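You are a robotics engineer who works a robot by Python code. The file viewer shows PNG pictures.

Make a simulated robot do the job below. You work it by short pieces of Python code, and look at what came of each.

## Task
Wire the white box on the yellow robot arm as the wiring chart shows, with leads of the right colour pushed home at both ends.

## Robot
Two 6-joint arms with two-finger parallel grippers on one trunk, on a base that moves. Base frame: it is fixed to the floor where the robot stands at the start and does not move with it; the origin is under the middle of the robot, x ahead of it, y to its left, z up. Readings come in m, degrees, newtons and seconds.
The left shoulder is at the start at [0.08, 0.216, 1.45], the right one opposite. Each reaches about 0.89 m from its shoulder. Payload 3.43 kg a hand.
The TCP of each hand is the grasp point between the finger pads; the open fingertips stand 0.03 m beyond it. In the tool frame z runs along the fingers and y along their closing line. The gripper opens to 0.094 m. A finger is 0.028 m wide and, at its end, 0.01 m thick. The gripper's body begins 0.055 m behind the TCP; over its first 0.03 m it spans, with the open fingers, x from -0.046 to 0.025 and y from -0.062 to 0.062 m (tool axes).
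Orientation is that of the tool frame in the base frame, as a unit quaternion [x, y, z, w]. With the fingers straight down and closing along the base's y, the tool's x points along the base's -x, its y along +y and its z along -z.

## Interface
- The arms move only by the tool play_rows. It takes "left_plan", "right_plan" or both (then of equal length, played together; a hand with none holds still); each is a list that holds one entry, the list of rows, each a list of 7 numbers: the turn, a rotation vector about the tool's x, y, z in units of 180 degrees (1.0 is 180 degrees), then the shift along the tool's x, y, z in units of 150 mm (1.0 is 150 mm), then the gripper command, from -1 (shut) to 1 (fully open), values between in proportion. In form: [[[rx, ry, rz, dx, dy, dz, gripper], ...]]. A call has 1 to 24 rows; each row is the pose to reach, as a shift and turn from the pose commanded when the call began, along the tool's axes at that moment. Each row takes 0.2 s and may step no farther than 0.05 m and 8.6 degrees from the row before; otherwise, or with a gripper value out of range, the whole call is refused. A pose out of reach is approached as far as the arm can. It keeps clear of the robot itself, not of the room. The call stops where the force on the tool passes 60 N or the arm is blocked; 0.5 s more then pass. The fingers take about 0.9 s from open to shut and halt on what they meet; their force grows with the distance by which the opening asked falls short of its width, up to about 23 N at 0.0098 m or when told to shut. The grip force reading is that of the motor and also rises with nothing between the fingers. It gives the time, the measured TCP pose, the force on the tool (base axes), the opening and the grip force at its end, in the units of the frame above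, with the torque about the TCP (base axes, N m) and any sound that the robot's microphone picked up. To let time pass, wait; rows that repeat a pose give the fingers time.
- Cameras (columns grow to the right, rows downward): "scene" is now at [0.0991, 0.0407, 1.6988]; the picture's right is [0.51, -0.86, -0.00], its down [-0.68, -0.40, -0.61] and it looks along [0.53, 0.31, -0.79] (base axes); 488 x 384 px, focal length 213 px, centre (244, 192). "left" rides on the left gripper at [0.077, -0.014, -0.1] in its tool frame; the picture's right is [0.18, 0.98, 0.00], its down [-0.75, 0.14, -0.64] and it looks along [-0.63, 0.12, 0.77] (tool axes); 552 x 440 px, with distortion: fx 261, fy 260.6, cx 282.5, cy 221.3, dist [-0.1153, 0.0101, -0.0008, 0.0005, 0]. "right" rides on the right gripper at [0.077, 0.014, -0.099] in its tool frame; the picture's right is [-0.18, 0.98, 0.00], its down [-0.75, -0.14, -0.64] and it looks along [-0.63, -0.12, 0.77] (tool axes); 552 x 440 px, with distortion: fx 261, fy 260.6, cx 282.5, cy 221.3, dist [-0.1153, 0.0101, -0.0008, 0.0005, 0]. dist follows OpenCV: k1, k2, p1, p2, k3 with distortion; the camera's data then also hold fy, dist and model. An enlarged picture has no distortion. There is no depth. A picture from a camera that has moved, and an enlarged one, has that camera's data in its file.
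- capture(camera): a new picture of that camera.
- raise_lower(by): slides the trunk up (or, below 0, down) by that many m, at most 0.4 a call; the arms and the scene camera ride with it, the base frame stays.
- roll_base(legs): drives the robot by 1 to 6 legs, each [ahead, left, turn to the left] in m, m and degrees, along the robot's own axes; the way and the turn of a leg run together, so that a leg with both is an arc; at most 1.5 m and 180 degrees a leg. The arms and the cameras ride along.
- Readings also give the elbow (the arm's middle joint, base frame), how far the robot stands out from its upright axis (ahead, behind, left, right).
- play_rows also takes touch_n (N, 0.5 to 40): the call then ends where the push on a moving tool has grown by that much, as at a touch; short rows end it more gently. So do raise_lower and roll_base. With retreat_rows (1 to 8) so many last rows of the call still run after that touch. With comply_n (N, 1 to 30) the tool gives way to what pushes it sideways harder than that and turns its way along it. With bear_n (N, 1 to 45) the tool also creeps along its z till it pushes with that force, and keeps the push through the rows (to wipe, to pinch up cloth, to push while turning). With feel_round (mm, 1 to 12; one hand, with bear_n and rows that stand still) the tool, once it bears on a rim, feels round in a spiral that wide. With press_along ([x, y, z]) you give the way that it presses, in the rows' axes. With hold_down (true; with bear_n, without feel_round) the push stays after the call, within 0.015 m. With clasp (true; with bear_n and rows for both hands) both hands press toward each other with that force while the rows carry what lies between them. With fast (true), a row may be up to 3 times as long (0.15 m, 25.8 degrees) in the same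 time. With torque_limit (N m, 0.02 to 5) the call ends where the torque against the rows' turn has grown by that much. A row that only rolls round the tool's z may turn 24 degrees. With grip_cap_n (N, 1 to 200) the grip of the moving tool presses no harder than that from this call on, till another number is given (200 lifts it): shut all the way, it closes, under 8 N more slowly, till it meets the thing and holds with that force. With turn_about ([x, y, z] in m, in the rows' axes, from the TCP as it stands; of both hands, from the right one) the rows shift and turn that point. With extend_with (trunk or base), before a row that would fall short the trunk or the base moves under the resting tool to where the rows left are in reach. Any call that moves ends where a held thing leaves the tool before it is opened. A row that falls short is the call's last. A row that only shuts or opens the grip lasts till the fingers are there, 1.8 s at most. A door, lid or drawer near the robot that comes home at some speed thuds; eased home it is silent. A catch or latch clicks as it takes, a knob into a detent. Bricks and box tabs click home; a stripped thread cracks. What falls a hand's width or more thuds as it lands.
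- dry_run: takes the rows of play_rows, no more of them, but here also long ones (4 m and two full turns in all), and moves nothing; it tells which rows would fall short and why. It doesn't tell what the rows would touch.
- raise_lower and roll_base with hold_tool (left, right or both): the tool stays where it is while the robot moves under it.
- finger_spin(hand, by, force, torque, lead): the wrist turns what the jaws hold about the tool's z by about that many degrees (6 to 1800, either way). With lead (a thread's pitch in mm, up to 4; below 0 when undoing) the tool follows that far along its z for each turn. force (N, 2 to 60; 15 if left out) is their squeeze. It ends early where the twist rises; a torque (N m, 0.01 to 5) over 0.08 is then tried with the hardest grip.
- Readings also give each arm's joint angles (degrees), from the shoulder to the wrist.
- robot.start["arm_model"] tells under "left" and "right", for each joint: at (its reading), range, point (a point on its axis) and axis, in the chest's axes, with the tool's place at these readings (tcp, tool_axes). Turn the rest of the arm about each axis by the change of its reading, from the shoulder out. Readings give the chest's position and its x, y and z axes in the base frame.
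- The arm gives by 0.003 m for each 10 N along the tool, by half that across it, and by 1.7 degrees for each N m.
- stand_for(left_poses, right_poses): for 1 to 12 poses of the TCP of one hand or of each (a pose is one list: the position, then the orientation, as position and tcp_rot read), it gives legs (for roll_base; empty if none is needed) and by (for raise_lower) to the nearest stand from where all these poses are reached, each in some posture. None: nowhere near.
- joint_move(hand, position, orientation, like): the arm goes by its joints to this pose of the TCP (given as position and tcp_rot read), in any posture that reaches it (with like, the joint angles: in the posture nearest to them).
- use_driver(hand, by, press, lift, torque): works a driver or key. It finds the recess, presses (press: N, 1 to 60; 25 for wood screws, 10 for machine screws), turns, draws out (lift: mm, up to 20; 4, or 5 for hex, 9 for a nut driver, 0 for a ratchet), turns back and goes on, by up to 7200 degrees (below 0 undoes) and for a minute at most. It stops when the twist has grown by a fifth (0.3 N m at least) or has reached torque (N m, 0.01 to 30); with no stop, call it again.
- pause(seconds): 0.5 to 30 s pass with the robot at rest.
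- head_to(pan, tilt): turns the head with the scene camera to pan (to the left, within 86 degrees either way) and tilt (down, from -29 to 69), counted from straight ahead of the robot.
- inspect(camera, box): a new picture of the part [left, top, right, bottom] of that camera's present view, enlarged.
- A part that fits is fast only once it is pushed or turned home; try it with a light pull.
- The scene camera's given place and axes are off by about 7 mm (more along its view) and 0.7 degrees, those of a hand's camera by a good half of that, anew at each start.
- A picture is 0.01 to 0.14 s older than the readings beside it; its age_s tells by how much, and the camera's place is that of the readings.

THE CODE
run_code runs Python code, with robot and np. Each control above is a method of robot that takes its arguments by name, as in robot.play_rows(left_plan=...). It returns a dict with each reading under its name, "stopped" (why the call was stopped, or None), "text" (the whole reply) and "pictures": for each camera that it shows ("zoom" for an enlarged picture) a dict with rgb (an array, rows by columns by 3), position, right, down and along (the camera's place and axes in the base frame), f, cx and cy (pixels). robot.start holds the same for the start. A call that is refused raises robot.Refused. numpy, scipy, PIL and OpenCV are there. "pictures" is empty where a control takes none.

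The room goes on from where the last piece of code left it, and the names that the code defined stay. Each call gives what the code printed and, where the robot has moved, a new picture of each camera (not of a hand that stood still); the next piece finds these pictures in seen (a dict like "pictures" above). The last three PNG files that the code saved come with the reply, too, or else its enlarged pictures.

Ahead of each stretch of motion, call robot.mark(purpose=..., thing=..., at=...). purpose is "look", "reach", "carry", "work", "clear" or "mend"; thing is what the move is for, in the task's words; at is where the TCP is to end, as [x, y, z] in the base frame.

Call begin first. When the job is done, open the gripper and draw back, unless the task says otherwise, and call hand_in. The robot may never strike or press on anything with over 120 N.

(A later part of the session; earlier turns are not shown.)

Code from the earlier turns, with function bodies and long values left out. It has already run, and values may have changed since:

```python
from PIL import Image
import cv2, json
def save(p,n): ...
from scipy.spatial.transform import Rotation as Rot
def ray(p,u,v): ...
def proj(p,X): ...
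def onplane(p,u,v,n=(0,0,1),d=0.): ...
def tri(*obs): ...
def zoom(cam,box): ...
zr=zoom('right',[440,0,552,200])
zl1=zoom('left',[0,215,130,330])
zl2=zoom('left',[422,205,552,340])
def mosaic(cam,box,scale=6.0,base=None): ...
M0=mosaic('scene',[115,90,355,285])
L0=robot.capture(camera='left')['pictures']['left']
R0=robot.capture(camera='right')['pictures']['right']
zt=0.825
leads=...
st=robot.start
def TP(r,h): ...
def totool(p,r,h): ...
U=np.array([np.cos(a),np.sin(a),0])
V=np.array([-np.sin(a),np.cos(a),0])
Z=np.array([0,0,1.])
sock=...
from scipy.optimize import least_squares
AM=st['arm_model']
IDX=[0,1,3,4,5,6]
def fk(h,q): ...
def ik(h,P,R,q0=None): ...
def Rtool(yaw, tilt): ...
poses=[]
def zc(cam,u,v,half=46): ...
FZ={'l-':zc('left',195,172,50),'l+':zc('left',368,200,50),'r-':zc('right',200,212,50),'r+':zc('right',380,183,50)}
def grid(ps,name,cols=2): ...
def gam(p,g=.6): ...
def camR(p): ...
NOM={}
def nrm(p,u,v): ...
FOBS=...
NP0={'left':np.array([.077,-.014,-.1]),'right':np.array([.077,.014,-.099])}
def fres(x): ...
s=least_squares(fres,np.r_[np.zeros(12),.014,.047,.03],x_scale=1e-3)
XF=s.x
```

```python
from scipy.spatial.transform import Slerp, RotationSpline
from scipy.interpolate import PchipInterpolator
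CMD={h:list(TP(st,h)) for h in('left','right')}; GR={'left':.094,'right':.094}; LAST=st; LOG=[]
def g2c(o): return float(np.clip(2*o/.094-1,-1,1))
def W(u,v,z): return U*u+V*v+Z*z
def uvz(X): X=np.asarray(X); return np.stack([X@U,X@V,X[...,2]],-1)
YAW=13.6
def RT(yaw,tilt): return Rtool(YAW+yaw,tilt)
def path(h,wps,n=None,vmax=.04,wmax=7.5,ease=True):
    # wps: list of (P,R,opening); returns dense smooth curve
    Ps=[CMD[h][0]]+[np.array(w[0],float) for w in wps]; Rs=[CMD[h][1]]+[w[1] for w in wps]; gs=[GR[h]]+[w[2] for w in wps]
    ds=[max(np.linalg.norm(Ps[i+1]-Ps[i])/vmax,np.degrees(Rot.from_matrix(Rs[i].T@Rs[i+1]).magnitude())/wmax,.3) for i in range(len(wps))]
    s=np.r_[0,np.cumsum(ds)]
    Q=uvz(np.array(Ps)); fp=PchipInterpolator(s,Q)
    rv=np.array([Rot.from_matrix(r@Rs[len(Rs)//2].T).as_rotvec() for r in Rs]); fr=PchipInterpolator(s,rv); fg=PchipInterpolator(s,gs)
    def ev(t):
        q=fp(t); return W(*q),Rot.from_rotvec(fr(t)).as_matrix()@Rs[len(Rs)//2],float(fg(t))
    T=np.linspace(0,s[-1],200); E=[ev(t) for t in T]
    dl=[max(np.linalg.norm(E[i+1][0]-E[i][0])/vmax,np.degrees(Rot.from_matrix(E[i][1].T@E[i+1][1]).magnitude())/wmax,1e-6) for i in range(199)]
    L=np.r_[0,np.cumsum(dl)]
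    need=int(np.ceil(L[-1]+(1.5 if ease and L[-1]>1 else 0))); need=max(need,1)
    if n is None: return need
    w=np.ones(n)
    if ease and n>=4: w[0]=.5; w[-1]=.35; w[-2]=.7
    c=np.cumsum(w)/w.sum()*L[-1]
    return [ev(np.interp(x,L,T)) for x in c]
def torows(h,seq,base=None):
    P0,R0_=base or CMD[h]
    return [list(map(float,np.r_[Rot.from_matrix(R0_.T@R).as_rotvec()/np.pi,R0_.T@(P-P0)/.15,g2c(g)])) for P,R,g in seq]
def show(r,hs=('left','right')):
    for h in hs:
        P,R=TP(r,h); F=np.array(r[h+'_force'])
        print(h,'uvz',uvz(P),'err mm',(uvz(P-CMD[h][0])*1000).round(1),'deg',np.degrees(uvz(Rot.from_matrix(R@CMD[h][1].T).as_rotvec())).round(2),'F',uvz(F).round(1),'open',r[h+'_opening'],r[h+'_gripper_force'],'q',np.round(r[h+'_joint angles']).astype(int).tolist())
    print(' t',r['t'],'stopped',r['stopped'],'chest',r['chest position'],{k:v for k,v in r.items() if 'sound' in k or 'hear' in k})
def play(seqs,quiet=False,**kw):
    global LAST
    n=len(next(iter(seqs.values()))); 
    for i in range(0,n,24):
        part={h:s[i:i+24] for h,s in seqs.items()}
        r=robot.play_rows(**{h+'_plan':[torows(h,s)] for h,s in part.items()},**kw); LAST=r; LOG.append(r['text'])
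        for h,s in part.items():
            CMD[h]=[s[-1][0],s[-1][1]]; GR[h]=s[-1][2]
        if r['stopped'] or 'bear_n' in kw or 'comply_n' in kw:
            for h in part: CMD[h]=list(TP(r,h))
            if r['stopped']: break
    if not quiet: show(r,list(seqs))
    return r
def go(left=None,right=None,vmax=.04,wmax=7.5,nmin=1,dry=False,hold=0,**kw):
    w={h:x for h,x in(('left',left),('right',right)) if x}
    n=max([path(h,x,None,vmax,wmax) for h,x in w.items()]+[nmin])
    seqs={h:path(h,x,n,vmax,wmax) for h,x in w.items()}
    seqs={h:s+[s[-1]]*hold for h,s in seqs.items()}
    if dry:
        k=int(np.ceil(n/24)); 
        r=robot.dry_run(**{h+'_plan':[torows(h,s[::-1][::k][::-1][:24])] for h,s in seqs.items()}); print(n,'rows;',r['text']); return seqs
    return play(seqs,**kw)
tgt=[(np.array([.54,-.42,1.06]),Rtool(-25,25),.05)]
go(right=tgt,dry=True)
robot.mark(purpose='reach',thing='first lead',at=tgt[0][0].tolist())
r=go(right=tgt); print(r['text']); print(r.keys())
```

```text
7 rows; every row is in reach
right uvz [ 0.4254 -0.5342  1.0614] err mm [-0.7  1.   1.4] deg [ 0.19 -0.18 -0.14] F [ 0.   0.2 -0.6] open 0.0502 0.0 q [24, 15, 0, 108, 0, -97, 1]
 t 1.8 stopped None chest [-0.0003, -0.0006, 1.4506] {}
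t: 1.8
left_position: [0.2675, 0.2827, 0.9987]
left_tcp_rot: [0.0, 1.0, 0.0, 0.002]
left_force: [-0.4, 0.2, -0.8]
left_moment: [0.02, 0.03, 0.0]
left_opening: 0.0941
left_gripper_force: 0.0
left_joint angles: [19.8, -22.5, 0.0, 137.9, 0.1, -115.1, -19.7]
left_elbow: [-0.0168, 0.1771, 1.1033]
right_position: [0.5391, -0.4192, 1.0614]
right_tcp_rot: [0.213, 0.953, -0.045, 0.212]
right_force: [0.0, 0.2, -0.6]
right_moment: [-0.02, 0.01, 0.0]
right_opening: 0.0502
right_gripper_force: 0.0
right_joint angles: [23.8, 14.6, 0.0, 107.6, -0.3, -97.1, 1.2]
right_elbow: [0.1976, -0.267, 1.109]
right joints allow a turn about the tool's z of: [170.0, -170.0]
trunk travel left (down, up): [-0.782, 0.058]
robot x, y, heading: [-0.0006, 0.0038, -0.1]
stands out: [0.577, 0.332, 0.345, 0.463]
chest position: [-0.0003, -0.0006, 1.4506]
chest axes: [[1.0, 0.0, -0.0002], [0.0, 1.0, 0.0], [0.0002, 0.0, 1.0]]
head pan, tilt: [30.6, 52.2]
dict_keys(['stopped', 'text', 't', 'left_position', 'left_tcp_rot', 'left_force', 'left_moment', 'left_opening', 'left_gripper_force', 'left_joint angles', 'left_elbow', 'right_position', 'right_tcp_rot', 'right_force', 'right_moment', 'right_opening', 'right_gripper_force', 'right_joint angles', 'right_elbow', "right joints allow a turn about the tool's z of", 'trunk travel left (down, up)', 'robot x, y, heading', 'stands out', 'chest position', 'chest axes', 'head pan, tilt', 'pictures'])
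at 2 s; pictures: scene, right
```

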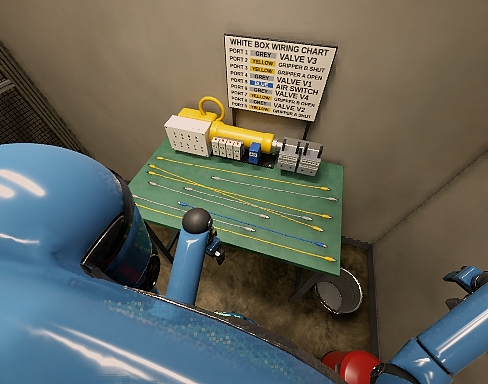

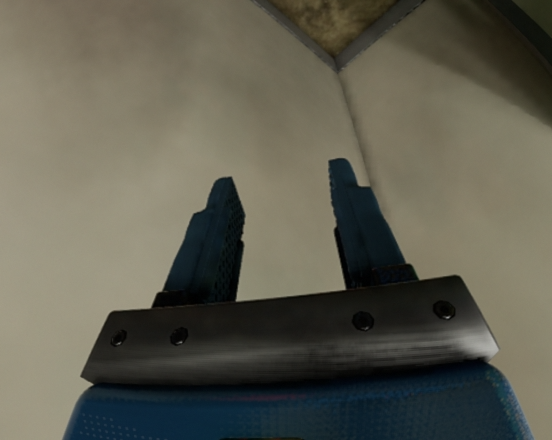

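```python
d=W(.235,.28,0)[:2]; th=np.radians(13.6); c,s_=np.cos(th/2),np.sin(th/2)
leg=np.array([[c,s_],[-s_,c]])@d/(2*s_/th); print(leg)
robot.mark(purpose='reach',thing='leads on the table',at=W(.235+.54,.28-.42,1.06).tolist())
r=robot.roll_base(legs=[[float(leg[0]),float(leg[1]),13.6]]); print(r['text'])
r=robot.head_to(pan=0,tilt=54); LAST=r
for h in CMD: CMD[h]=list(TP(r,h))
show(r)
```

```text
[0.2007 0.3066]
t: 4.3
left_position: [0.3586, 0.6592, 0.9999]
left_tcp_rot: [-0.12, 0.993, 0.002, 0.003]
left_force: [0.4, 0.0, -0.1]
left_moment: [0.02, -0.01, 0.0]
left_opening: 0.0941
left_gripper_force: 0.1
left_joint angles: [19.8, -22.5, 0.0, 137.9, 0.1, -115.2, -19.7]
left_elbow: [0.1059, 0.4936, 1.1021]
right_position: [0.7892, 0.0401, 1.0603]
right_tcp_rot: [0.097, 0.971, -0.02, 0.216]
right_force: [0.2, -0.3, 0.6]
right_moment: [-0.01, -0.03, -0.02]
right_opening: 0.0502
right_gripper_force: 0.1
right_joint angles: [23.7, 14.7, 0.0, 107.5, -0.6, -97.2, 1.2]
right_elbow: [0.4192, 0.1076, 1.1085]
trunk travel left (down, up): [-0.782, 0.058]
robot x, y, heading: [0.1664, 0.3213, 13.7]
stands out: [0.576, 0.379, 0.368, 0.465]
chest position: [0.1646, 0.3185, 1.4504]
chest axes: [[0.9719, 0.2356, 0.0009], [-0.2356, 0.9718, 0.0026], [-0.0003, -0.0027, 1.0]]
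head pan, tilt: [30.6, 52.2]
left uvz [0.5037 0.5582 0.9985] err mm [0. 0. 0.] deg [0. 0. 0.] F [ 0.9  0.2 -0.2] open 0.0941 0.1 q [20, -22, 0, 138, 0, -115, -20]
right uvz [ 0.7777 -0.1442  1.06  ] err mm [0. 0. 0.] deg [0. 0. 0.] F [0.8 0.2 0.1] open 0.0502 0.0 q [24, 15, 0, 108, -1, -97, 1]
 t 5.7 stopped None chest [0.1657, 0.3225, 1.4495] {}
at 6 s; pictures: scene, right, left
```

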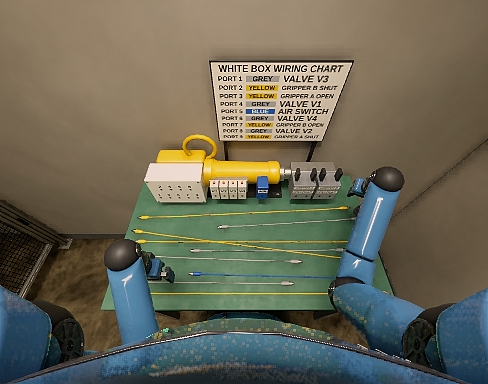

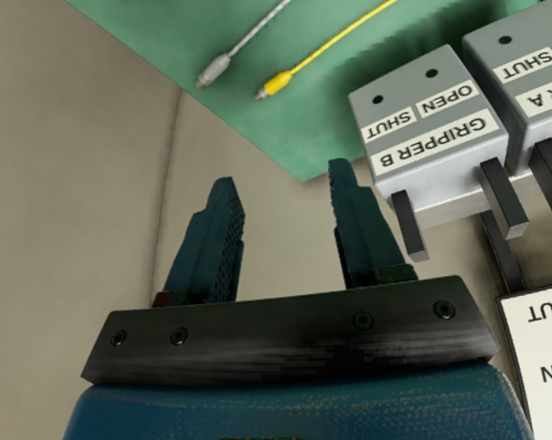

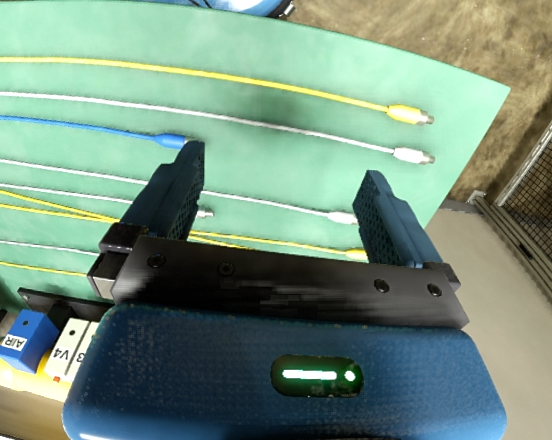

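```python
st1=LAST
S1=robot.capture(camera='scene')['pictures']['scene']; L1=robot.capture(camera='left')['pictures']['left']; R1=robot.capture(camera='right')['pictures']['right']
M1=mosaic('scene',[120,140,370,310],base=S1); save(M1,'M1.png')
def umosaic(cam,box,scale=3.0,tile=None):
    # undistorted mosaic of a hand camera; box in raw pixels
    l,t,r,b=box; Wd,H=552,440; w=tile or Wd/scale; h=w*H/Wd
    zs=[]
    nx=max(1,int(np.ceil((r-l-w)/(w*.8)))+1); ny=max(1,int(np.ceil((b-t-h)/(h*.8)))+1)
    for y in np.linspace(t,max(t,b-h),ny):
        for x in np.linspace(l,max(l,r-w),nx):
            x=min(x,Wd-w); y0=min(y,H-h); zs.append(zoom(cam,[x,y0,x+w,y0+h]))
    f=261*scale
    xs=[(-z['cx']/z['f'],(z['rgb'].shape[1]-z['cx'])/z['f'],-z['cy']/z['f'],(z['rgb'].shape[0]-z['cy'])/z['f']) for z in zs]; xs=np.array(xs)
    cx=-xs[:,0].min()*f; cy=-xs[:,2].min()*f; out=np.zeros((int(xs[:,3].max()*f+cy),int(xs[:,1].max()*f+cx),3),np.uint8)
    for z in zs:
        s=f/z['f']; M=np.array([[s,0,cx-s*z['cx']],[0,s,cy-s*z['cy']]])
        im=cv2.warpAffine(z['rgb'],M,out.shape[1::-1],flags=cv2.INTER_CUBIC)
        m=cv2.warpAffine(np.pad(np.ones((z['rgb'].shape[0]-6,z['rgb'].shape[1]-6),np.uint8),3),M,out.shape[1::-1],flags=cv2.INTER_NEAREST); out[m>0]=im[m>0]
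    q={k:z[k] for k in('position','right','down','along')}; q.update(f=f,cx=cx,cy=cy,rgb=out); return q
MR1=umosaic('right',[180,0,552,200],3.0); save(MR1,'MR1.png')
ML1=umosaic('left',[0,80,520,400],2.0); save(ML1,'ML1.png')
print(MR1['rgb'].shape,ML1['rgb'].shape)
```

```text
(861, 1469, 3) (861, 1346, 3)
at 6 s; pictures: M1.png, MR1.png, ML1.png
```

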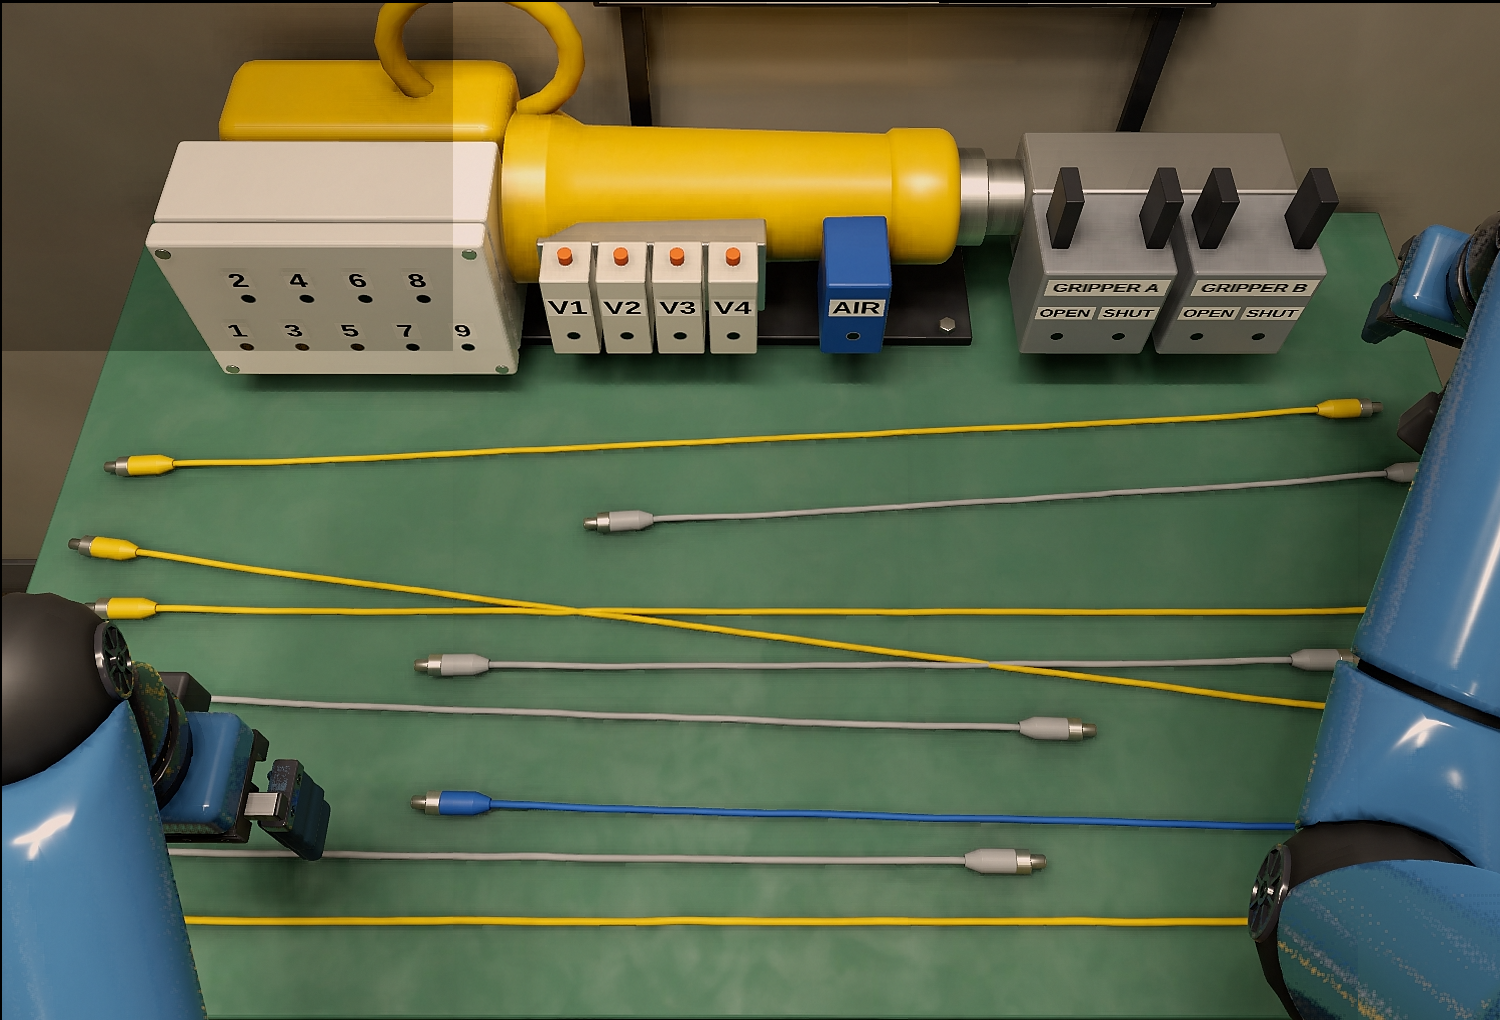

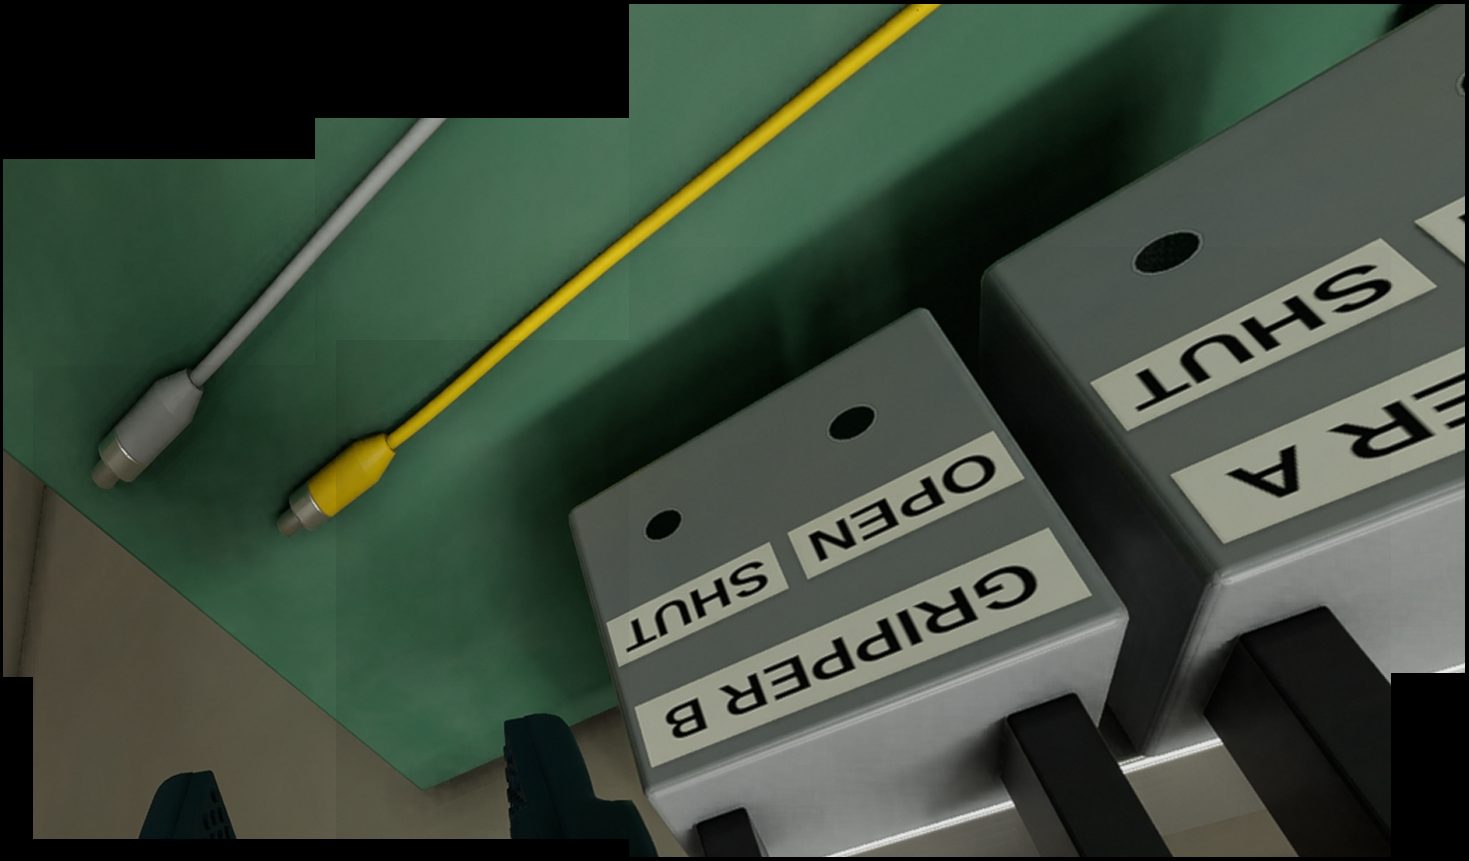

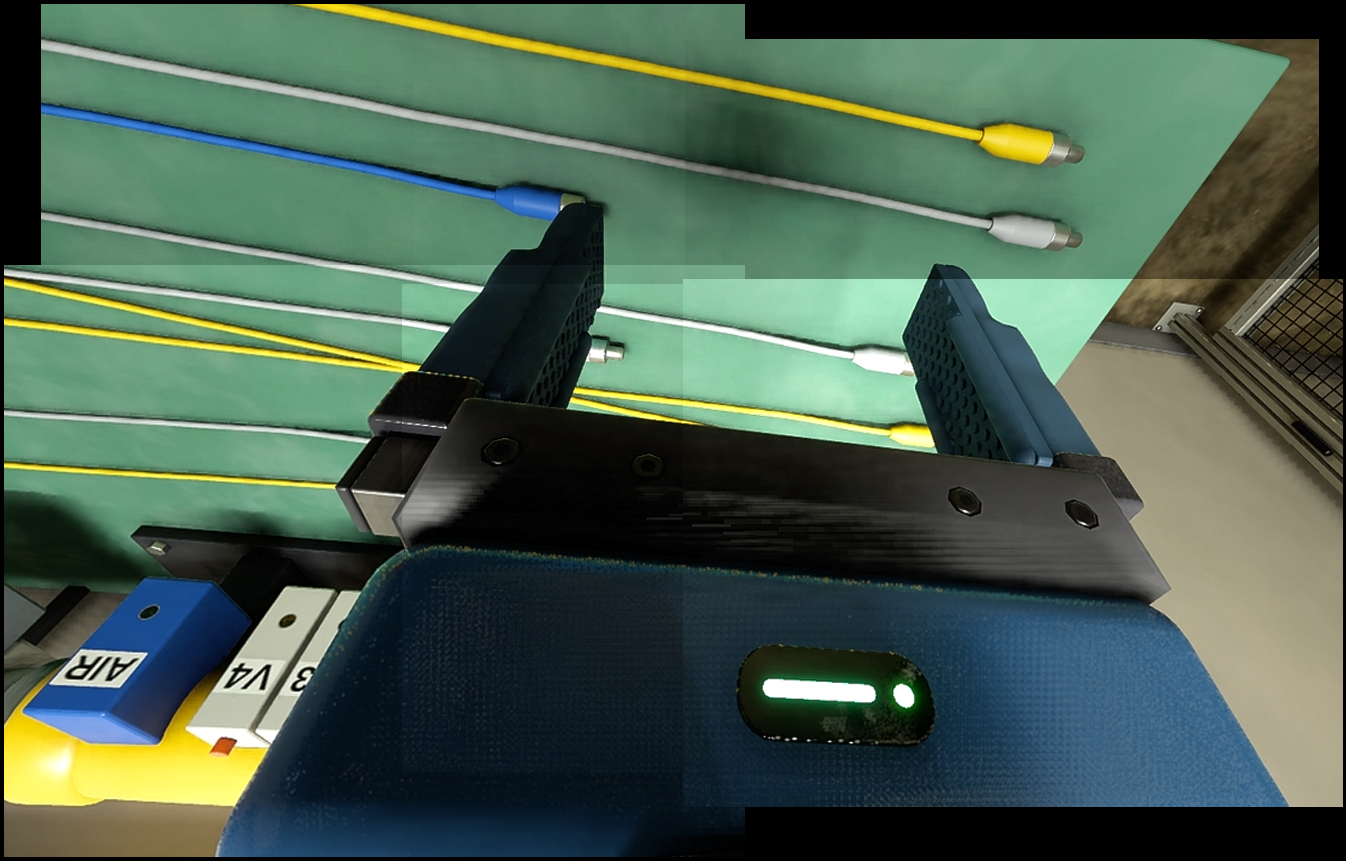

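```python
def blob(p,u,v,rad,frac=.5):
    g=p['rgb'].astype(float).max(2); x0,y0=max(0,int(u-rad)),max(0,int(v-rad)); a=g[y0:int(v+rad)+1,x0:int(u+rad)+1]
    a=cv2.GaussianBlur(a,(0,0),.7)
    c=np.median(a[int(v-y0)-1:int(v-y0)+2,int(u-x0)-1:int(u-x0)+2]); bg=np.median(np.r_[a[0],a[-1],a[:,0],a[:,-1]])
    m=(a<c+(bg-c)*frac).astype(np.uint8); n,lab=cv2.connectedComponents(m); l=lab[int(round(v-y0)),int(round(u-x0))]
    if l==0: return (u,v,0)
    cs,_=cv2.findContours((lab==l).astype(np.uint8),cv2.RETR_EXTERNAL,cv2.CHAIN_APPROX_NONE); mm=np.zeros_like(m); cv2.fillPoly(mm,[cv2.convexHull(cs[0])],1)
    ys,xs=np.nonzero(mm); return (xs.mean()+x0,ys.mean()+y0,len(xs))
VIEWS={}; OBS=[]
def addview(name,cam,p,r=None):
    # pose given with the picture -> pose of the carrier (tool, or the scene camera itself)
    if cam=='scene': VIEWS[name]=(cam,np.array(p['position'],float),camR(p))
    else:
        Rt=camR(p)@NOM[cam][1].T; Pt=np.array(p['position'])-Rt@NP0[cam]
        if r is not None: 
            P2,R2=TP(r,cam); print(name,'cam-vs-tcp mm',(Rt.T@(Pt-P2)*1000).round(1),np.degrees(Rot.from_matrix(R2.T@Rt).as_rotvec()).round(2))
        VIEWS[name]=(cam,Pt,Rt)
def addobs(name,p,pts,sig=1.):
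    for k,uv in pts.items(): OBS.append((name,k,nrm(p,uv[0],uv[1]),sig/p['f']))
addview('S0','scene',M0); addview('S1','scene',M1); addview('L0','left',L0,st); addview('R0','right',R0,st); addview('L1','left',L1,st1); addview('R1','right',R1,st1)
s1={'1':(247,347),'2':(248,299),'3':(302,347),'4':(307,299),'5':(358,347),'6':(365,299),'7':(413,347),'8':(424,299),'9':(468,347),'V1':(574,336),'V2':(627,336),'V3':(680,336),'V4':(733,336),'AIR':(853,336),'AO':(1057,336),'AS':(1118,336),'BO':(1197,336),'BS':(1258,336)}
b0={k:blob(M0,*v,10) for k,v in sock.items()}; b1={k:blob(M1,*v,11) for k,v in s1.items()}
print({k:np.round(v,1).tolist() for k,v in b0.items()}); print({k:np.round(v,1).tolist() for k,v in b1.items()})
addobs('S0',M0,b0,.7); addobs('S1',M1,b1,.7)
addobs('R1',MR1,{k:blob(MR1,*v,45) for k,v in{'BS':(663,524),'BO':(852,423),'AS':(1167,252)}.items()},1)
addobs('L1',ML1,{'AIR':(149,612),'V4':(287,621.5)},1)
addobs('S0',M0,dict(Y1L=(290,414),Y1R=(1235,588),G1L=(632,535),G1R=(1276,650),Y3L=(243,465),Y3R=(1190,822),Y2L=(241,504),Y2R=(1243,753),G2L=(466,601),G2R=(1122,764),G3L=(250,570),G3R=(864,750),BL=(429,692),BR=(1204,919),G4L=(139,644),G4R=(779,828),Y4L=(136,691),Y4R=(1257,1006),cBR=(1369,457)),1.3)
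addobs('S1',M1,dict(Y1L=(174,464),Y1R=(1318,410),G1L=(653,519),G1R=(1387,474),Y3L=(137,552),Y2L=(157,608),G2L=(489,664),G2R=(1292,660),G3R=(1020,727),BL=(491,804),G4R=(966,860),cBR=(1377,212)),1.3)
addobs('R1',MR1,dict(G1R=(196,379),Y1R=(390,442),cBR=(423,790)),2)
addobs('L1',ML1,dict(Y4L=(981,135),G4L=(989,224),BL=(497,194),G3L=(853,355),Y2L=(890,432)),1.5)
addobs('R0',zr,dict(Y1R=(400,386),G1R=(364,349),Y2R=(432,201)),1.5)
addobs('L0',zl1,dict(Y4R=(155,121),BR=(310,186),Y3R=(420,263),Y2R=(433,327)),2)
addobs('L0',zl2,dict(G3L=(380,215),Y2L=(393,272),Y3L=(391,304),Y1L=(320,354)),2)
SK=list(sock); PT={}; CAL=np.r_[XF,np.zeros(6)]; VD={}
EXTRA=[]
def campose(cam,P,R,cal=None,d=np.zeros(6)):
    cal=CAL if cal is None else cal
    P=P+d[:3]; R=Rot.from_rotvec(d[3:]).as_matrix()@R
    if cam=='scene': return P+R@cal[15:18],R@Rot.from_rotvec(cal[18:21]).as_matrix()
    i=0 if cam=='left' else 6
    return P+R@(NP0[cam]+cal[i:i+3]),R@NOM[cam][1]@Rot.from_rotvec(cal[i+3:i+6]).as_matrix()
def BA(verbose=True):
    global CAL,ZP,FACE
    vn=list(VIEWS); pn=sorted({o[1] for o in OBS}); vi=np.array([vn.index(o[0]) for o in OBS]); pi=np.array([pn.index(o[1]) for o in OBS])
    N=np.array([o[2] for o in OBS]); SG=np.array([o[3] for o in OBS])
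    for k in pn:
        if k not in PT:
            o=[o for o in OBS if o[1]==k][0]; c,R=campose(*VIEWS[o[0]]); d=R@np.r_[o[2],1]
            PT[k]=c+d*((.915-c@U)/(d@U) if k in SK else (.833-c[2])/d[2])
    x0=np.r_[CAL,np.concatenate([VD.get(v,np.zeros(6)) for v in vn]),np.concatenate([PT[k] for k in pn]),.833,.915,.915,0,.9,.96,.912]
    nv=len(vn); npn=len(pn); rear=[i for i,k in enumerate(pn) if k[0] in'YGB' and k[-1] in'LR']
    def res(x):
        cal=x[:21]; D=x[21:21+6*nv].reshape(-1,6); X=x[21+6*nv:21+6*nv+3*npn].reshape(-1,3); zp,ub,ud,yw,z1_,z2_,z3_=x[-7:]
        cp=[campose(*VIEWS[v],cal,D[i]) for i,v in enumerate(vn)]; C=np.array([c[0] for c in cp]); Rs=np.array([c[1] for c in cp])
        d=np.einsum('nji,nj->ni',Rs[vi],X[pi]-C[vi]); r=[((d[:,:2]/d[:,2:]-N)/SG[:,None]).ravel()]
        r+=[fres(cal[:15]),cal[15:18]/[.006,.006,.01],cal[18:21]/.01,(D/[.0009,.0009,.0009,.0025,.0025,.0025]).ravel(),(X[rear,2]-zp)/.0004]
        Q=uvz(X); e=[]
        for k in SK:
            q=Q[pn.index(k)]
            e+=[(q[0]+yw*(q[1]-.3)-(ub if k.isdigit() else ud))/(.0002 if k.isdigit() else .0005),(q[2]-((z1_ if int(k)%2 else z2_) if k.isdigit() else z3_))/.0003]
        for f in EXTRA: e+=list(f(dict(zip(pn,X)),zp))
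        return np.concatenate(r+[e])
    s=least_squares(res,x0,x_scale=1e-3,loss='soft_l1',f_scale=2.5); x=s.x
    CAL=x[:21]; ZP=x[-7]; FACE=x[-6:]
    for i,v in enumerate(vn): VD[v]=x[21+6*i:27+6*i]
    for i,k in enumerate(pn): PT[k]=x[21+6*nv+3*i:24+6*nv+3*i]
    cov=np.linalg.pinv(s.jac.T@s.jac); sd=np.sqrt(np.diag(cov))
    if verbose:
        print('cost',s.cost,'n',len(s.fun)-len(x)); print('cal',(CAL*1000).round(1)); print('zp,ub,ud,yaw,z',x[-7:],'sd',sd[-7:])
        rr=np.linalg.norm(s.fun[:2*len(OBS)].reshape(-1,2),axis=1); print('worst',[(OBS[i][0],OBS[i][1],round(rr[i],1)) for i in np.argsort(-rr)[:6]])
BA()
for v in VD: print(v,(VD[v]*1000).round(1))
for k in PT: print(k,uvz(PT[k]))
```

```text
L0 cam-vs-tcp mm [0.1 1.7 1.3] [ 0.  0. -0.]
R0 cam-vs-tcp mm [ 1.1 -0.3  1.8] [ 0. -0.  0.]
L1 cam-vs-tcp mm [-0.4  0.1  1. ] [-0.05  0.02 -0.  ]
R1 cam-vs-tcp mm [ 0.9 -0.7 -0.4] [0.06 0.01 0.12]
{'1': [360.8, 329.0, 57.0], '2': [363.6, 279.8, 64.0], '3': [400.7, 337.7, 56.0], '4': [405.8, 288.7, 64.0], '5': [441.2, 346.6, 59.0], '6': [448.2, 297.5, 61.0], '7': [482.2, 355.6, 60.0], '8': [491.2, 306.8, 65.0], '9': [523.7, 364.7, 57.0], 'V1': [604.5, 369.6, 62.0], 'V2': [646.0, 378.5, 62.0], 'V3': [687.7, 387.7, 63.0], 'V4': [730.1, 397.0, 68.0], 'AIR': [827.5, 418.0, 56.0], 'AO': [999.0, 455.1, 63.0], 'AS': [1052.8, 466.7, 69.0], 'BO': [1121.9, 481.7, 70.0], 'BS': [1177.5, 493.7, 71.0]}
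{'1': [246.5, 346.1, 79.0], '2': [248.1, 298.4, 90.0], '3': [301.8, 346.5, 86.0], '4': [306.4, 298.4, 92.0], '5': [357.3, 346.7, 84.0], '6': [364.8, 298.5, 90.0], '7': [412.6, 346.9, 76.0], '8': [423.4, 298.5, 92.0], '9': [467.9, 346.8, 71.0], 'V1': [573.2, 335.1, 78.0], 'V2': [626.7, 335.2, 75.0], 'V3': [679.8, 335.2, 74.0], 'V4': [733.0, 335.5, 75.0], 'AIR': [852.5, 335.6, 60.0], 'AO': [1056.3, 336.0, 66.0], 'AS': [1118.1, 336.1, 69.0], 'BO': [1196.2, 336.0, 71.0], 'BS': [1257.9, 336.1, 71.0]}
cost 17.01398362588746 n 134
cal [  0.3  -2.7  -5.8  -3.1   3.8   6.7   0.6   0.    7.7  -0.9  -3.3  -0.8  13.5  47.4  29.7   0.8   6.3  -1.6 -16.   -1.   -4.6]
zp,ub,ud,yaw,z [0.8542 0.8493 0.8503 0.0056 0.9234 0.9831 0.9373] sd [0.0016 0.002  0.0016 0.0025 0.0022 0.002  0.0015]
worst [('S0', 'cBR', np.float64(0.9)), ('S0', 'Y3L', np.float64(0.9)), ('S1', 'G1R', np.float64(0.8)), ('S0', 'Y1R', np.float64(0.8)), ('S1', 'cBR', np.float64(0.8)), ('S1', 'Y1R', np.float64(0.7))]
S0 [-0.1 -0.  -0.2 -0.5  0.5  0.3]
S1 [-0.  -0.   0.1  0.   0.2 -0.1]
L0 [-0.1 -0.3  0.5  1.2 -0.5 -1.7]
R0 [ 0.4 -0.4 -0.3 -1.6 -0.7 -1.3]
L1 [ 0.4  0.1  0.1  1.1  0.7 -0.5]
R1 [-0.6  0.8 -0.2 -0.1  0.6  2. ]
1 [0.8475 0.636  0.9234]
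2 [0.8476 0.6161 0.9831]
3 [0.8477 0.5961 0.9234]
4 [0.8478 0.5761 0.9831]
5 [0.8479 0.5561 0.9234]
6 [0.848  0.5362 0.9831]
7 [0.8481 0.5161 0.9234]
8 [0.8482 0.4962 0.9831]
9 [0.8483 0.4762 0.9234]
AIR [0.8508 0.1991 0.9373]
AO [0.8516 0.0536 0.9373]
AS [0.8519 0.0095 0.9373]
BL [0.5478 0.4348 0.8541]
BO [ 0.8523 -0.0466  0.9373]
BR [ 0.5378 -0.1658  0.8541]
BS [ 0.8525 -0.0907  0.9373]
G1L [0.7463 0.3413 0.8542]
G1R [ 0.7869 -0.1975  0.8542]
G2L [0.6385 0.4466 0.8542]
G2R [ 0.645  -0.0941  0.8542]
G3L [0.6136 0.6345 0.8542]
G3R [0.5987 0.0949 0.8542]
G4L [0.5192 0.6781 0.8542]
G4R [0.5167 0.1375 0.8542]
V1 [0.8497 0.3987 0.9373]
V2 [0.85   0.3605 0.9373]
V3 [0.8502 0.3226 0.9373]
V4 [0.8503 0.2846 0.9374]
Y1L [0.7886 0.6978 0.8542]
Y1R [ 0.8411 -0.1604  0.8542]
Y2L [0.6764 0.6807 0.8542]
Y2R [ 0.6815 -0.1802  0.8543]
Y3L [0.7182 0.7054 0.8542]
Y3R [ 0.6109 -0.1484  0.8542]
Y4L [0.4797 0.6545 0.8542]
Y4R [ 0.4854 -0.2065  0.8542]
cBR [ 1.0449 -0.2668  0.8436]
at 6 s; pictures: none, as the robot has not moved
```

```python
def fix(p,cam,view=None):
    q=dict(p)
    if view: P,R=VIEWS[view][1:]; d=VD.get(view,np.zeros(6))
    else:
        d=np.zeros(6)
        if cam=='scene': P,R=np.array(p['position'],float),camR(p)
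        else: R=camR(p)@NOM[cam][1].T; P=np.array(p['position'])-R@NP0[cam]
    c,Rc=campose(cam,P,R,None,d); q.update(position=c,right=Rc[:,0],down=Rc[:,1],along=Rc[:,2],toolP=P+d[:3],toolR=Rot.from_rotvec(d[3:]).as_matrix()@R,cam=cam); return q
def ortho(p,c,ax,ay,wx,wy,res=.0001):
    xs=np.arange(-wx,wx,res); ys=np.arange(-wy,wy,res); G=c+xs[None,:,None]*ax+ys[:,None,None]*ay
    m=proj(p,G.reshape(-1,3)).reshape(len(ys),len(xs),2).astype(np.float32); return cv2.remap(p['rgb'],m[...,0],m[...,1],cv2.INTER_CUBIC)
zp_=fix(zc('left',410,115,46),'left','L1')
im=ortho(zp_,PT['Y4L']+V*.025,V,U,.04,.02,.0001).copy()
for i in range(0,800,50): cv2.line(im,(i,0),(i,15 if i%100 else 30),(255,0,0),1)
m1=fix(M1,'scene','S1'); im2=ortho(m1,PT['G4R']-V*.025,-V,-U,.04,.02,.0001)
Image.fromarray(np.vstack([im,im2])).save('o.png')
for k,uv in dict(boxTL=(146,240),boxTR=(485,243),boxBL=(221,374),boxBR=(516,374),V1TL=(541,271),V4TR=(760,271),V4BR=(757,352),AIRTL=(823,266),AIRTR=(891,266),ATL=(1030,277),BTR=(1326,277),BBR=(1279,353)).items(): print(k,uvz(onplane(m1,*uv,n=U,d=.85)))
l0=totool(fix(L0,'left','L0'),st,'left')
print([onplane(l0,*uv,n=(1,0,0),d=.025) for uv in[(143,237),(446,270),(115,300),(468,322),(110,305),(470,335),(62,420),(510,430)]])
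```

```text
boxTL [0.85   0.6634 1.0437]
boxTR [0.85   0.4443 1.0427]
boxBL [0.85   0.6688 0.8819]
boxBR [0.85   0.4471 0.8844]
V1TL [0.85   0.4119 1.0129]
V4TR [0.85   0.2661 1.0144]
V4BR [0.85   0.2671 0.9164]
AIRTL [0.85   0.2245 1.0203]
AIRTR [0.85   0.1796 1.0207]
ATL [0.85   0.0858 1.0095]
BTR [ 0.85   -0.1108  1.0115]
BBR [ 0.85   -0.1111  0.9193]
[array([ 0.025 , -0.0433, -0.0557]), array([ 0.025 ,  0.048 , -0.0548]), array([ 0.025 , -0.0422, -0.0753]), array([ 0.025 ,  0.0456, -0.0734]), array([ 0.025 , -0.0427, -0.0767]), array([ 0.025 ,  0.044 , -0.0773]), array([ 0.025 , -0.0422, -0.0993]), array([ 0.025 ,  0.0433, -0.1004])]
at 6 s; pictures: o.png
```

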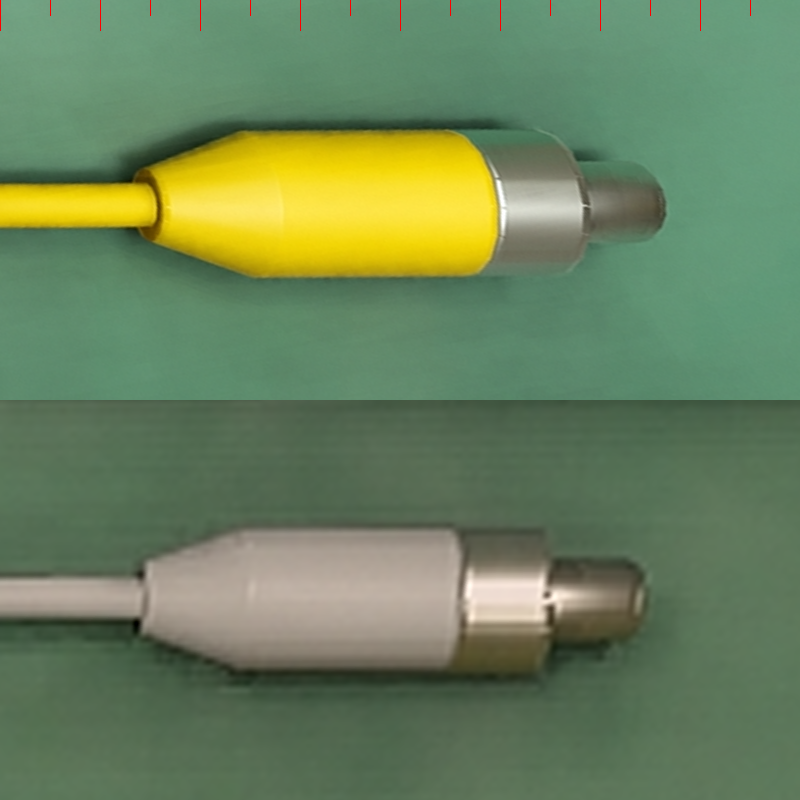

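```python
m0=fix(M0,'scene','S0')
PL={}
for k,(a_,b_) in leads.items():
    for e,uv in(('L',a_),('R',b_)):
        t=uvz(onplane(m0,*uv,d=ZP)); r_=uvz(PT[k+e]); d=t-r_; PL[k+e]=[r_[0],r_[1],np.degrees(np.arctan2(d[1],d[0]))]
PL['G4L'][2]=90; PL['Y4L'][2]=90
print({k:np.round(v,3).tolist() for k,v in PL.items()})
TILT=25.; SG=.0245
def grasp(k,lift=0.,back=0.,tilt=TILT,yaw=None,zt=None):
    u,v,y=PL[k]; R=RT(y if yaw is None else yaw,tilt); d=np.array([np.cos(np.radians(y)),np.sin(np.radians(y))])
    zt=ZP-.007 if zt is None else zt
    tip=W(u+d[0]*(SG-back),v+d[1]*(SG-back),zt+.001+.0135*np.sin(np.radians(tilt))+lift)
    return tip-R[:,2]*.03,R
def atsock(k,gap,dz=0):
    R=RT(0,TILT); return PT[k]-U*(gap+.05-SG)+Z*dz-R[:,2]*.03,R
CH=np.array(LAST['chest position']); CR=np.array(LAST['chest axes']).T
def check(h,P,R,hz=None):
    c=CH.copy(); c[2]=hz or c[2]
    q,e,mar=ik(h,CR.T@(P-c),CR.T@R,[0,30,0,90,0,-80,0]); return np.round(q).astype(int).tolist(),round(float(e),3)
for hz in(1.45,1.40):
    print(hz)
    for k in PL:
        h='left' if k[-1]=='L' else 'right'; a,b=check(h,*grasp(k),hz),check(h,*grasp(k,.05),hz); print(' ',k,a,b[0][5])
    for k in SK:
        print(' ',k,check('left' if k.isdigit() else 'right',*atsock(k,-.01),hz))
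```

```text
{'Y1L': [0.789, 0.698, 93.929], 'Y1R': [0.841, -0.16, -86.997], 'G1L': [0.746, 0.341, 93.31], 'G1R': [0.787, -0.197, -85.367], 'Y3L': [0.718, 0.705, 85.526], 'Y3R': [0.611, -0.148, -98.489], 'Y2L': [0.676, 0.681, 90.775], 'Y2R': [0.681, -0.18, -89.445], 'G2L': [0.638, 0.447, 92.127], 'G2R': [0.645, -0.094, -88.78], 'G3L': [0.614, 0.635, 88.825], 'G3R': [0.599, 0.095, -91.774], 'BL': [0.548, 0.435, 89.806], 'BR': [0.538, -0.166, -91.251], 'G4L': [0.519, 0.678, 90.0], 'G4R': [0.517, 0.138, -90.796], 'Y4L': [0.48, 0.654, 90.0], 'Y4R': [0.485, -0.207, -89.813]}
1.45
  Y1L ([16, 24, 0, 60, -25, -80, 82], 0.0) -89
  Y1R ([16, 35, 0, 42, -25, -70, 79], 0.0) -81
  G1L ([-27, 23, 0, 62, -22, -98, 120], 0.0) -107
  G1R ([21, 25, 0, 59, -23, -74, 69], 0.0) -83
  Y3L ([20, 10, 0, 80, -23, -81, 68], 0.0) -89
  Y3R ([24, -4, 0, 97, -24, -87, 75], 0.0) -95
  Y2L ([18, 4, 0, 89, -24, -85, 74], 0.0) -93
  Y2R ([24, 7, 0, 85, -23, -81, 67], 0.0) -90
  G2L ([-20, -2, 0, 95, -24, -102, 109], 0.0) -110
  G2R ([14, -3, 0, 96, -24, -87, 75], 0.0) -95
  G3L ([13, -8, 0, 101, -24, -87, 76], 0.0) -95
  G3R ([-21, -8, 0, 101, -23, -102, 110], 0.0) -111
  BL ([-29, -14, 0, 107, -22, -104, 116], 0.0) -113
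  BR ([34, -14, 0, 106, -21, -79, 59], 0.0) -88
  G4L ([29, -20, 0, 111, -22, -79, 63], 0.0) -88
  G4R ([-37, -16, 0, 108, -20, -107, 125], 0.0) -116
  Y4L ([29, -27, 0, 116, -22, -77, 64], 0.0) -85
  Y4R ([49, -16, 0, 108, -17, -74, 43], 0.0) -82
  1 ([19, 14, 0, 88, 8, -78, -19], 0.0)
  2 ([17, 15, 0, 98, 7, -88, -16], 0.0)
  3 ([14, 12, 0, 91, 6, -78, -14], 0.0)
  4 ([12, 13, 0, 100, 5, -89, -11], 0.0)
  5 ([9, 11, 0, 92, 4, -78, -9], 0.0)
  6 ([6, 12, 0, 101, 3, -89, -6], 0.0)
  7 ([4, 10, 0, 93, 2, -78, -4], 0.0)
  8 ([1, 12, 0, 102, 0, -89, -1], 0.0)
  9 ([-2, 10, 0, 93, -1, -78, 2], 0.0)
  V1 ([-39, 31, 0, 64, -16, -76, 40], 0.0)
  V2 ([-36, 27, 0, 71, -15, -78, 36], 0.0)
  V3 ([-32, 23, 0, 77, -13, -79, 32], 0.0)
  V4 ([-28, 20, 0, 82, -12, -80, 28], 0.0)
  AIR ([-18, 14, 0, 90, -8, -80, 18], 0.0)
  AO ([1, 11, 0, 95, 0, -81, -1], 0.0)
  AS ([7, 11, 0, 94, 3, -81, -7], 0.0)
  BO ([14, 13, 0, 92, 6, -80, -14], 0.0)
  BS ([20, 15, 0, 89, 8, -80, -19], 0.0)
1.4
  Y1L ([16, 23, 0, 71, -24, -89, 78], 0.0) -97
  Y1R ([16, 32, 0, 56, -24, -81, 74], 0.0) -89
  G1L ([-27, 22, 0, 73, -22, -107, 116], 0.0) -115
  G1R ([21, 24, 0, 70, -23, -83, 65], 0.0) -91
  Y3L ([20, 10, 0, 89, -23, -89, 64], 0.0) -97
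  Y3R ([24, -4, 0, 106, -24, -95, 71], 0.0) -103
  Y2L ([18, 4, 0, 98, -24, -93, 70], 0.0) -101
  Y2R ([24, 7, 0, 94, -23, -90, 63], 0.0) -98
  G2L ([-20, -2, 0, 104, -25, -110, 105], 0.0) -118
  G2R ([14, -3, 0, 105, -24, -95, 72], 0.0) -103
  G3L ([13, -8, 0, 110, -24, -95, 72], 0.0) -103
  G3R ([-21, -8, 0, 110, -25, -111, 106], 0.0) -119
  BL ([-29, -14, 0, 116, -24, -113, 112], 0.0) -121
  BR ([34, -14, 0, 115, -21, -88, 56], 0.0) -96
  G4L ([29, -20, 0, 120, -22, -88, 59], 0.0) -96
  G4R ([-37, -16, 0, 117, -22, -116, 121], 0.0) -124
  Y4L ([29, -27, 0, 125, -22, -85, 61], 0.0) -94
  Y4R ([49, -16, 0, 117, -16, -82, 41], 0.0) -91
  1 ([19, 15, 0, 95, 8, -87, -18], 0.0)
  2 ([17, 17, 0, 103, 7, -97, -14], 0.0)
  3 ([14, 13, 0, 98, 6, -87, -13], 0.0)
  4 ([12, 16, 0, 106, 5, -97, -10], 0.0)
  5 ([9, 12, 0, 99, 4, -87, -8], 0.0)
  6 ([6, 15, 0, 107, 3, -97, -5], 0.0)
  7 ([4, 12, 0, 100, 2, -87, -3], 0.0)
  8 ([1, 15, 0, 107, 0, -97, -1], 0.0)
  9 ([-2, 12, 0, 100, -1, -87, 2], 0.0)
  V1 ([-39, 32, 0, 72, -16, -84, 38], 0.0)
  V2 ([-36, 28, 0, 79, -14, -86, 34], 0.0)
  V3 ([-32, 24, 0, 84, -13, -87, 30], 0.0)
  V4 ([-28, 21, 0, 89, -12, -88, 26], 0.0)
  AIR ([-18, 16, 0, 97, -8, -89, 17], 0.0)
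  AO ([1, 13, 0, 102, 0, -89, -1], 0.0)
  AS ([7, 13, 0, 101, 3, -89, -6], 0.0)
  BO ([14, 15, 0, 99, 6, -89, -13], 0.0)
  BS ([20, 17, 0, 96, 8, -89, -18], 0.0)
at 6 s; pictures: none, as the robot has not moved
```

```python
OP=.034
PLh,RLh=grasp('G1L',.03); PRh,RRh=grasp('G1R',.03)
l=[(W(.66,.42,.97),RT(55,16),.05),(PLh,RLh,OP)]; rr=[(W(.775,-.195,.99),RT(-62,25),.04),(PRh,RRh,OP)]
go(left=l,right=rr,dry=True)
robot.mark(purpose='reach',thing='grey lead for port 1 and valve V3',at=PLh.tolist())
r=go(left=l,right=rr)
```

```text
15 rows; every row is in reach
left uvz [0.7449 0.3548 0.9117] err mm [-0.7  1.7  0.6] deg [0.04 0.15 0.04] F [ 0.2  0.8 -0.8] open 0.0342 0.1 q [-27, 22, 0, 69, -22, -104, 118]
right uvz [ 0.7866 -0.2093  0.9112] err mm [-1.2 -0.1  0.1] deg [ 0.18 -0.11  0.12] F [-0.1  0.3  0.3] open 0.0354 0.0 q [22, 24, 0, 66, -23, -79, 66]
 t 9.2 stopped None chest [0.1658, 0.3228, 1.4495] {}
at 9 s; pictures: scene, right, left
```

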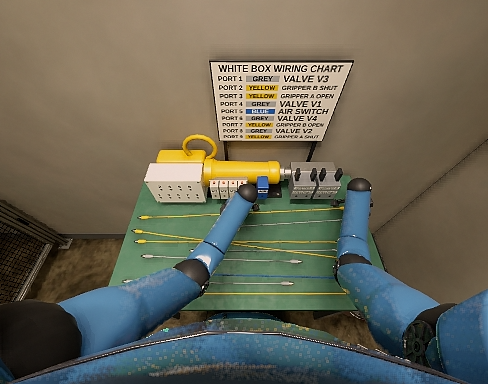

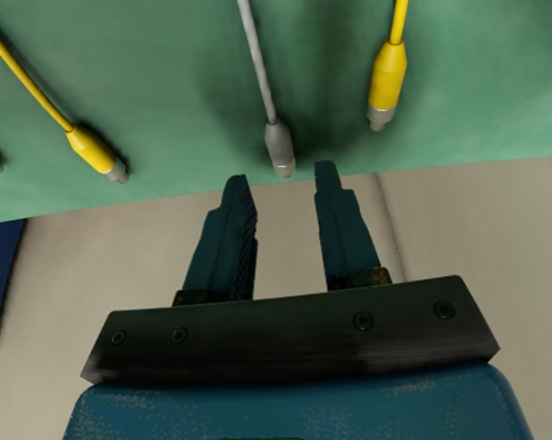

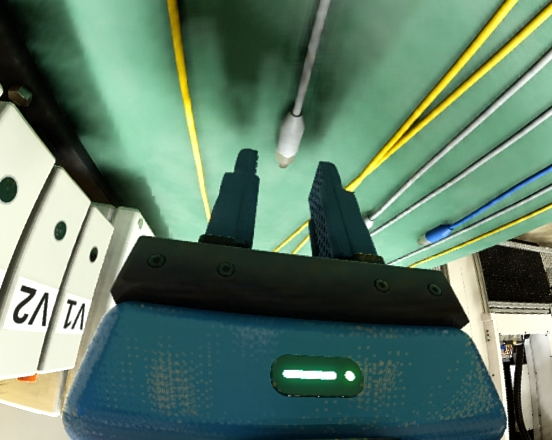

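```python
PROF=[(0,.0035),(.010,.007),(.031,.007),(.040,.007),(.040,.004),(.0488,.004),(.05,.003)]
def pdir(yaw,pitch=0): 
    y,p=np.radians([yaw,pitch]); return W(np.cos(y)*np.cos(p),np.sin(y)*np.cos(p),np.sin(p))
def circ(c,d,r,n=48):
    a=np.cross(d,Z); a/=np.linalg.norm(a); b=np.cross(a,d); t=np.linspace(0,2*np.pi,n+1); return c+r*(np.cos(t)[:,None]*a+np.sin(t)[:,None]*b)
def drawplug(im,p,rear,d,col=(255,0,255),k=1):
    for s,r in PROF:
        for q in proj(p,circ(rear+d*s,d,r,36)): cv2.circle(im,tuple(np.round(q*k*16).astype(int)),12,col,-1,cv2.LINE_AA,4)
    return im
def rawcap(cam): return robot.capture(camera=cam)['pictures'][cam]
def zat(cam,X,half=46,raw=None):
    raw=raw or rawcap(cam); uv=proj(fix(raw,cam),X); return zc(cam,uv[0],uv[1],half)
def up(im,k): return cv2.resize(im,None,fx=k,fy=k,interpolation=cv2.INTER_CUBIC) if k!=1 else im.copy()
st2=LAST; L2=rawcap('left'); R2=rawcap('right')
addview('L2','left',L2,st2); addview('R2','right',R2,st2)
ZZ={}
for cam,k,raw in[('left','G1L',L2),('right','G1R',R2),('right','Y1R',R2),('right','Y2R',R2)]:
    d=pdir(PL[k][2]); z=zat(cam,PT[k]+d*.02,52,raw); ZZ[k]=z
grid([dict(rgb=drawplug(z['rgb'].copy(),fix(z,'left' if k[-1]=='L' else 'right'),PT[k],pdir(PL[k][2]))) for k,z in ZZ.items()],'o.png')
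grid(list(ZZ.values()),'o2.png')
```

```text
L2 cam-vs-tcp mm [-0.2 -1.3  1.2] [-0.07 -0.06 -0.07]
R2 cam-vs-tcp mm [-0.7  0.8  0.8] [ 0.12 -0.1   0.01]
at 9 s; pictures: o.png, o2.png
```

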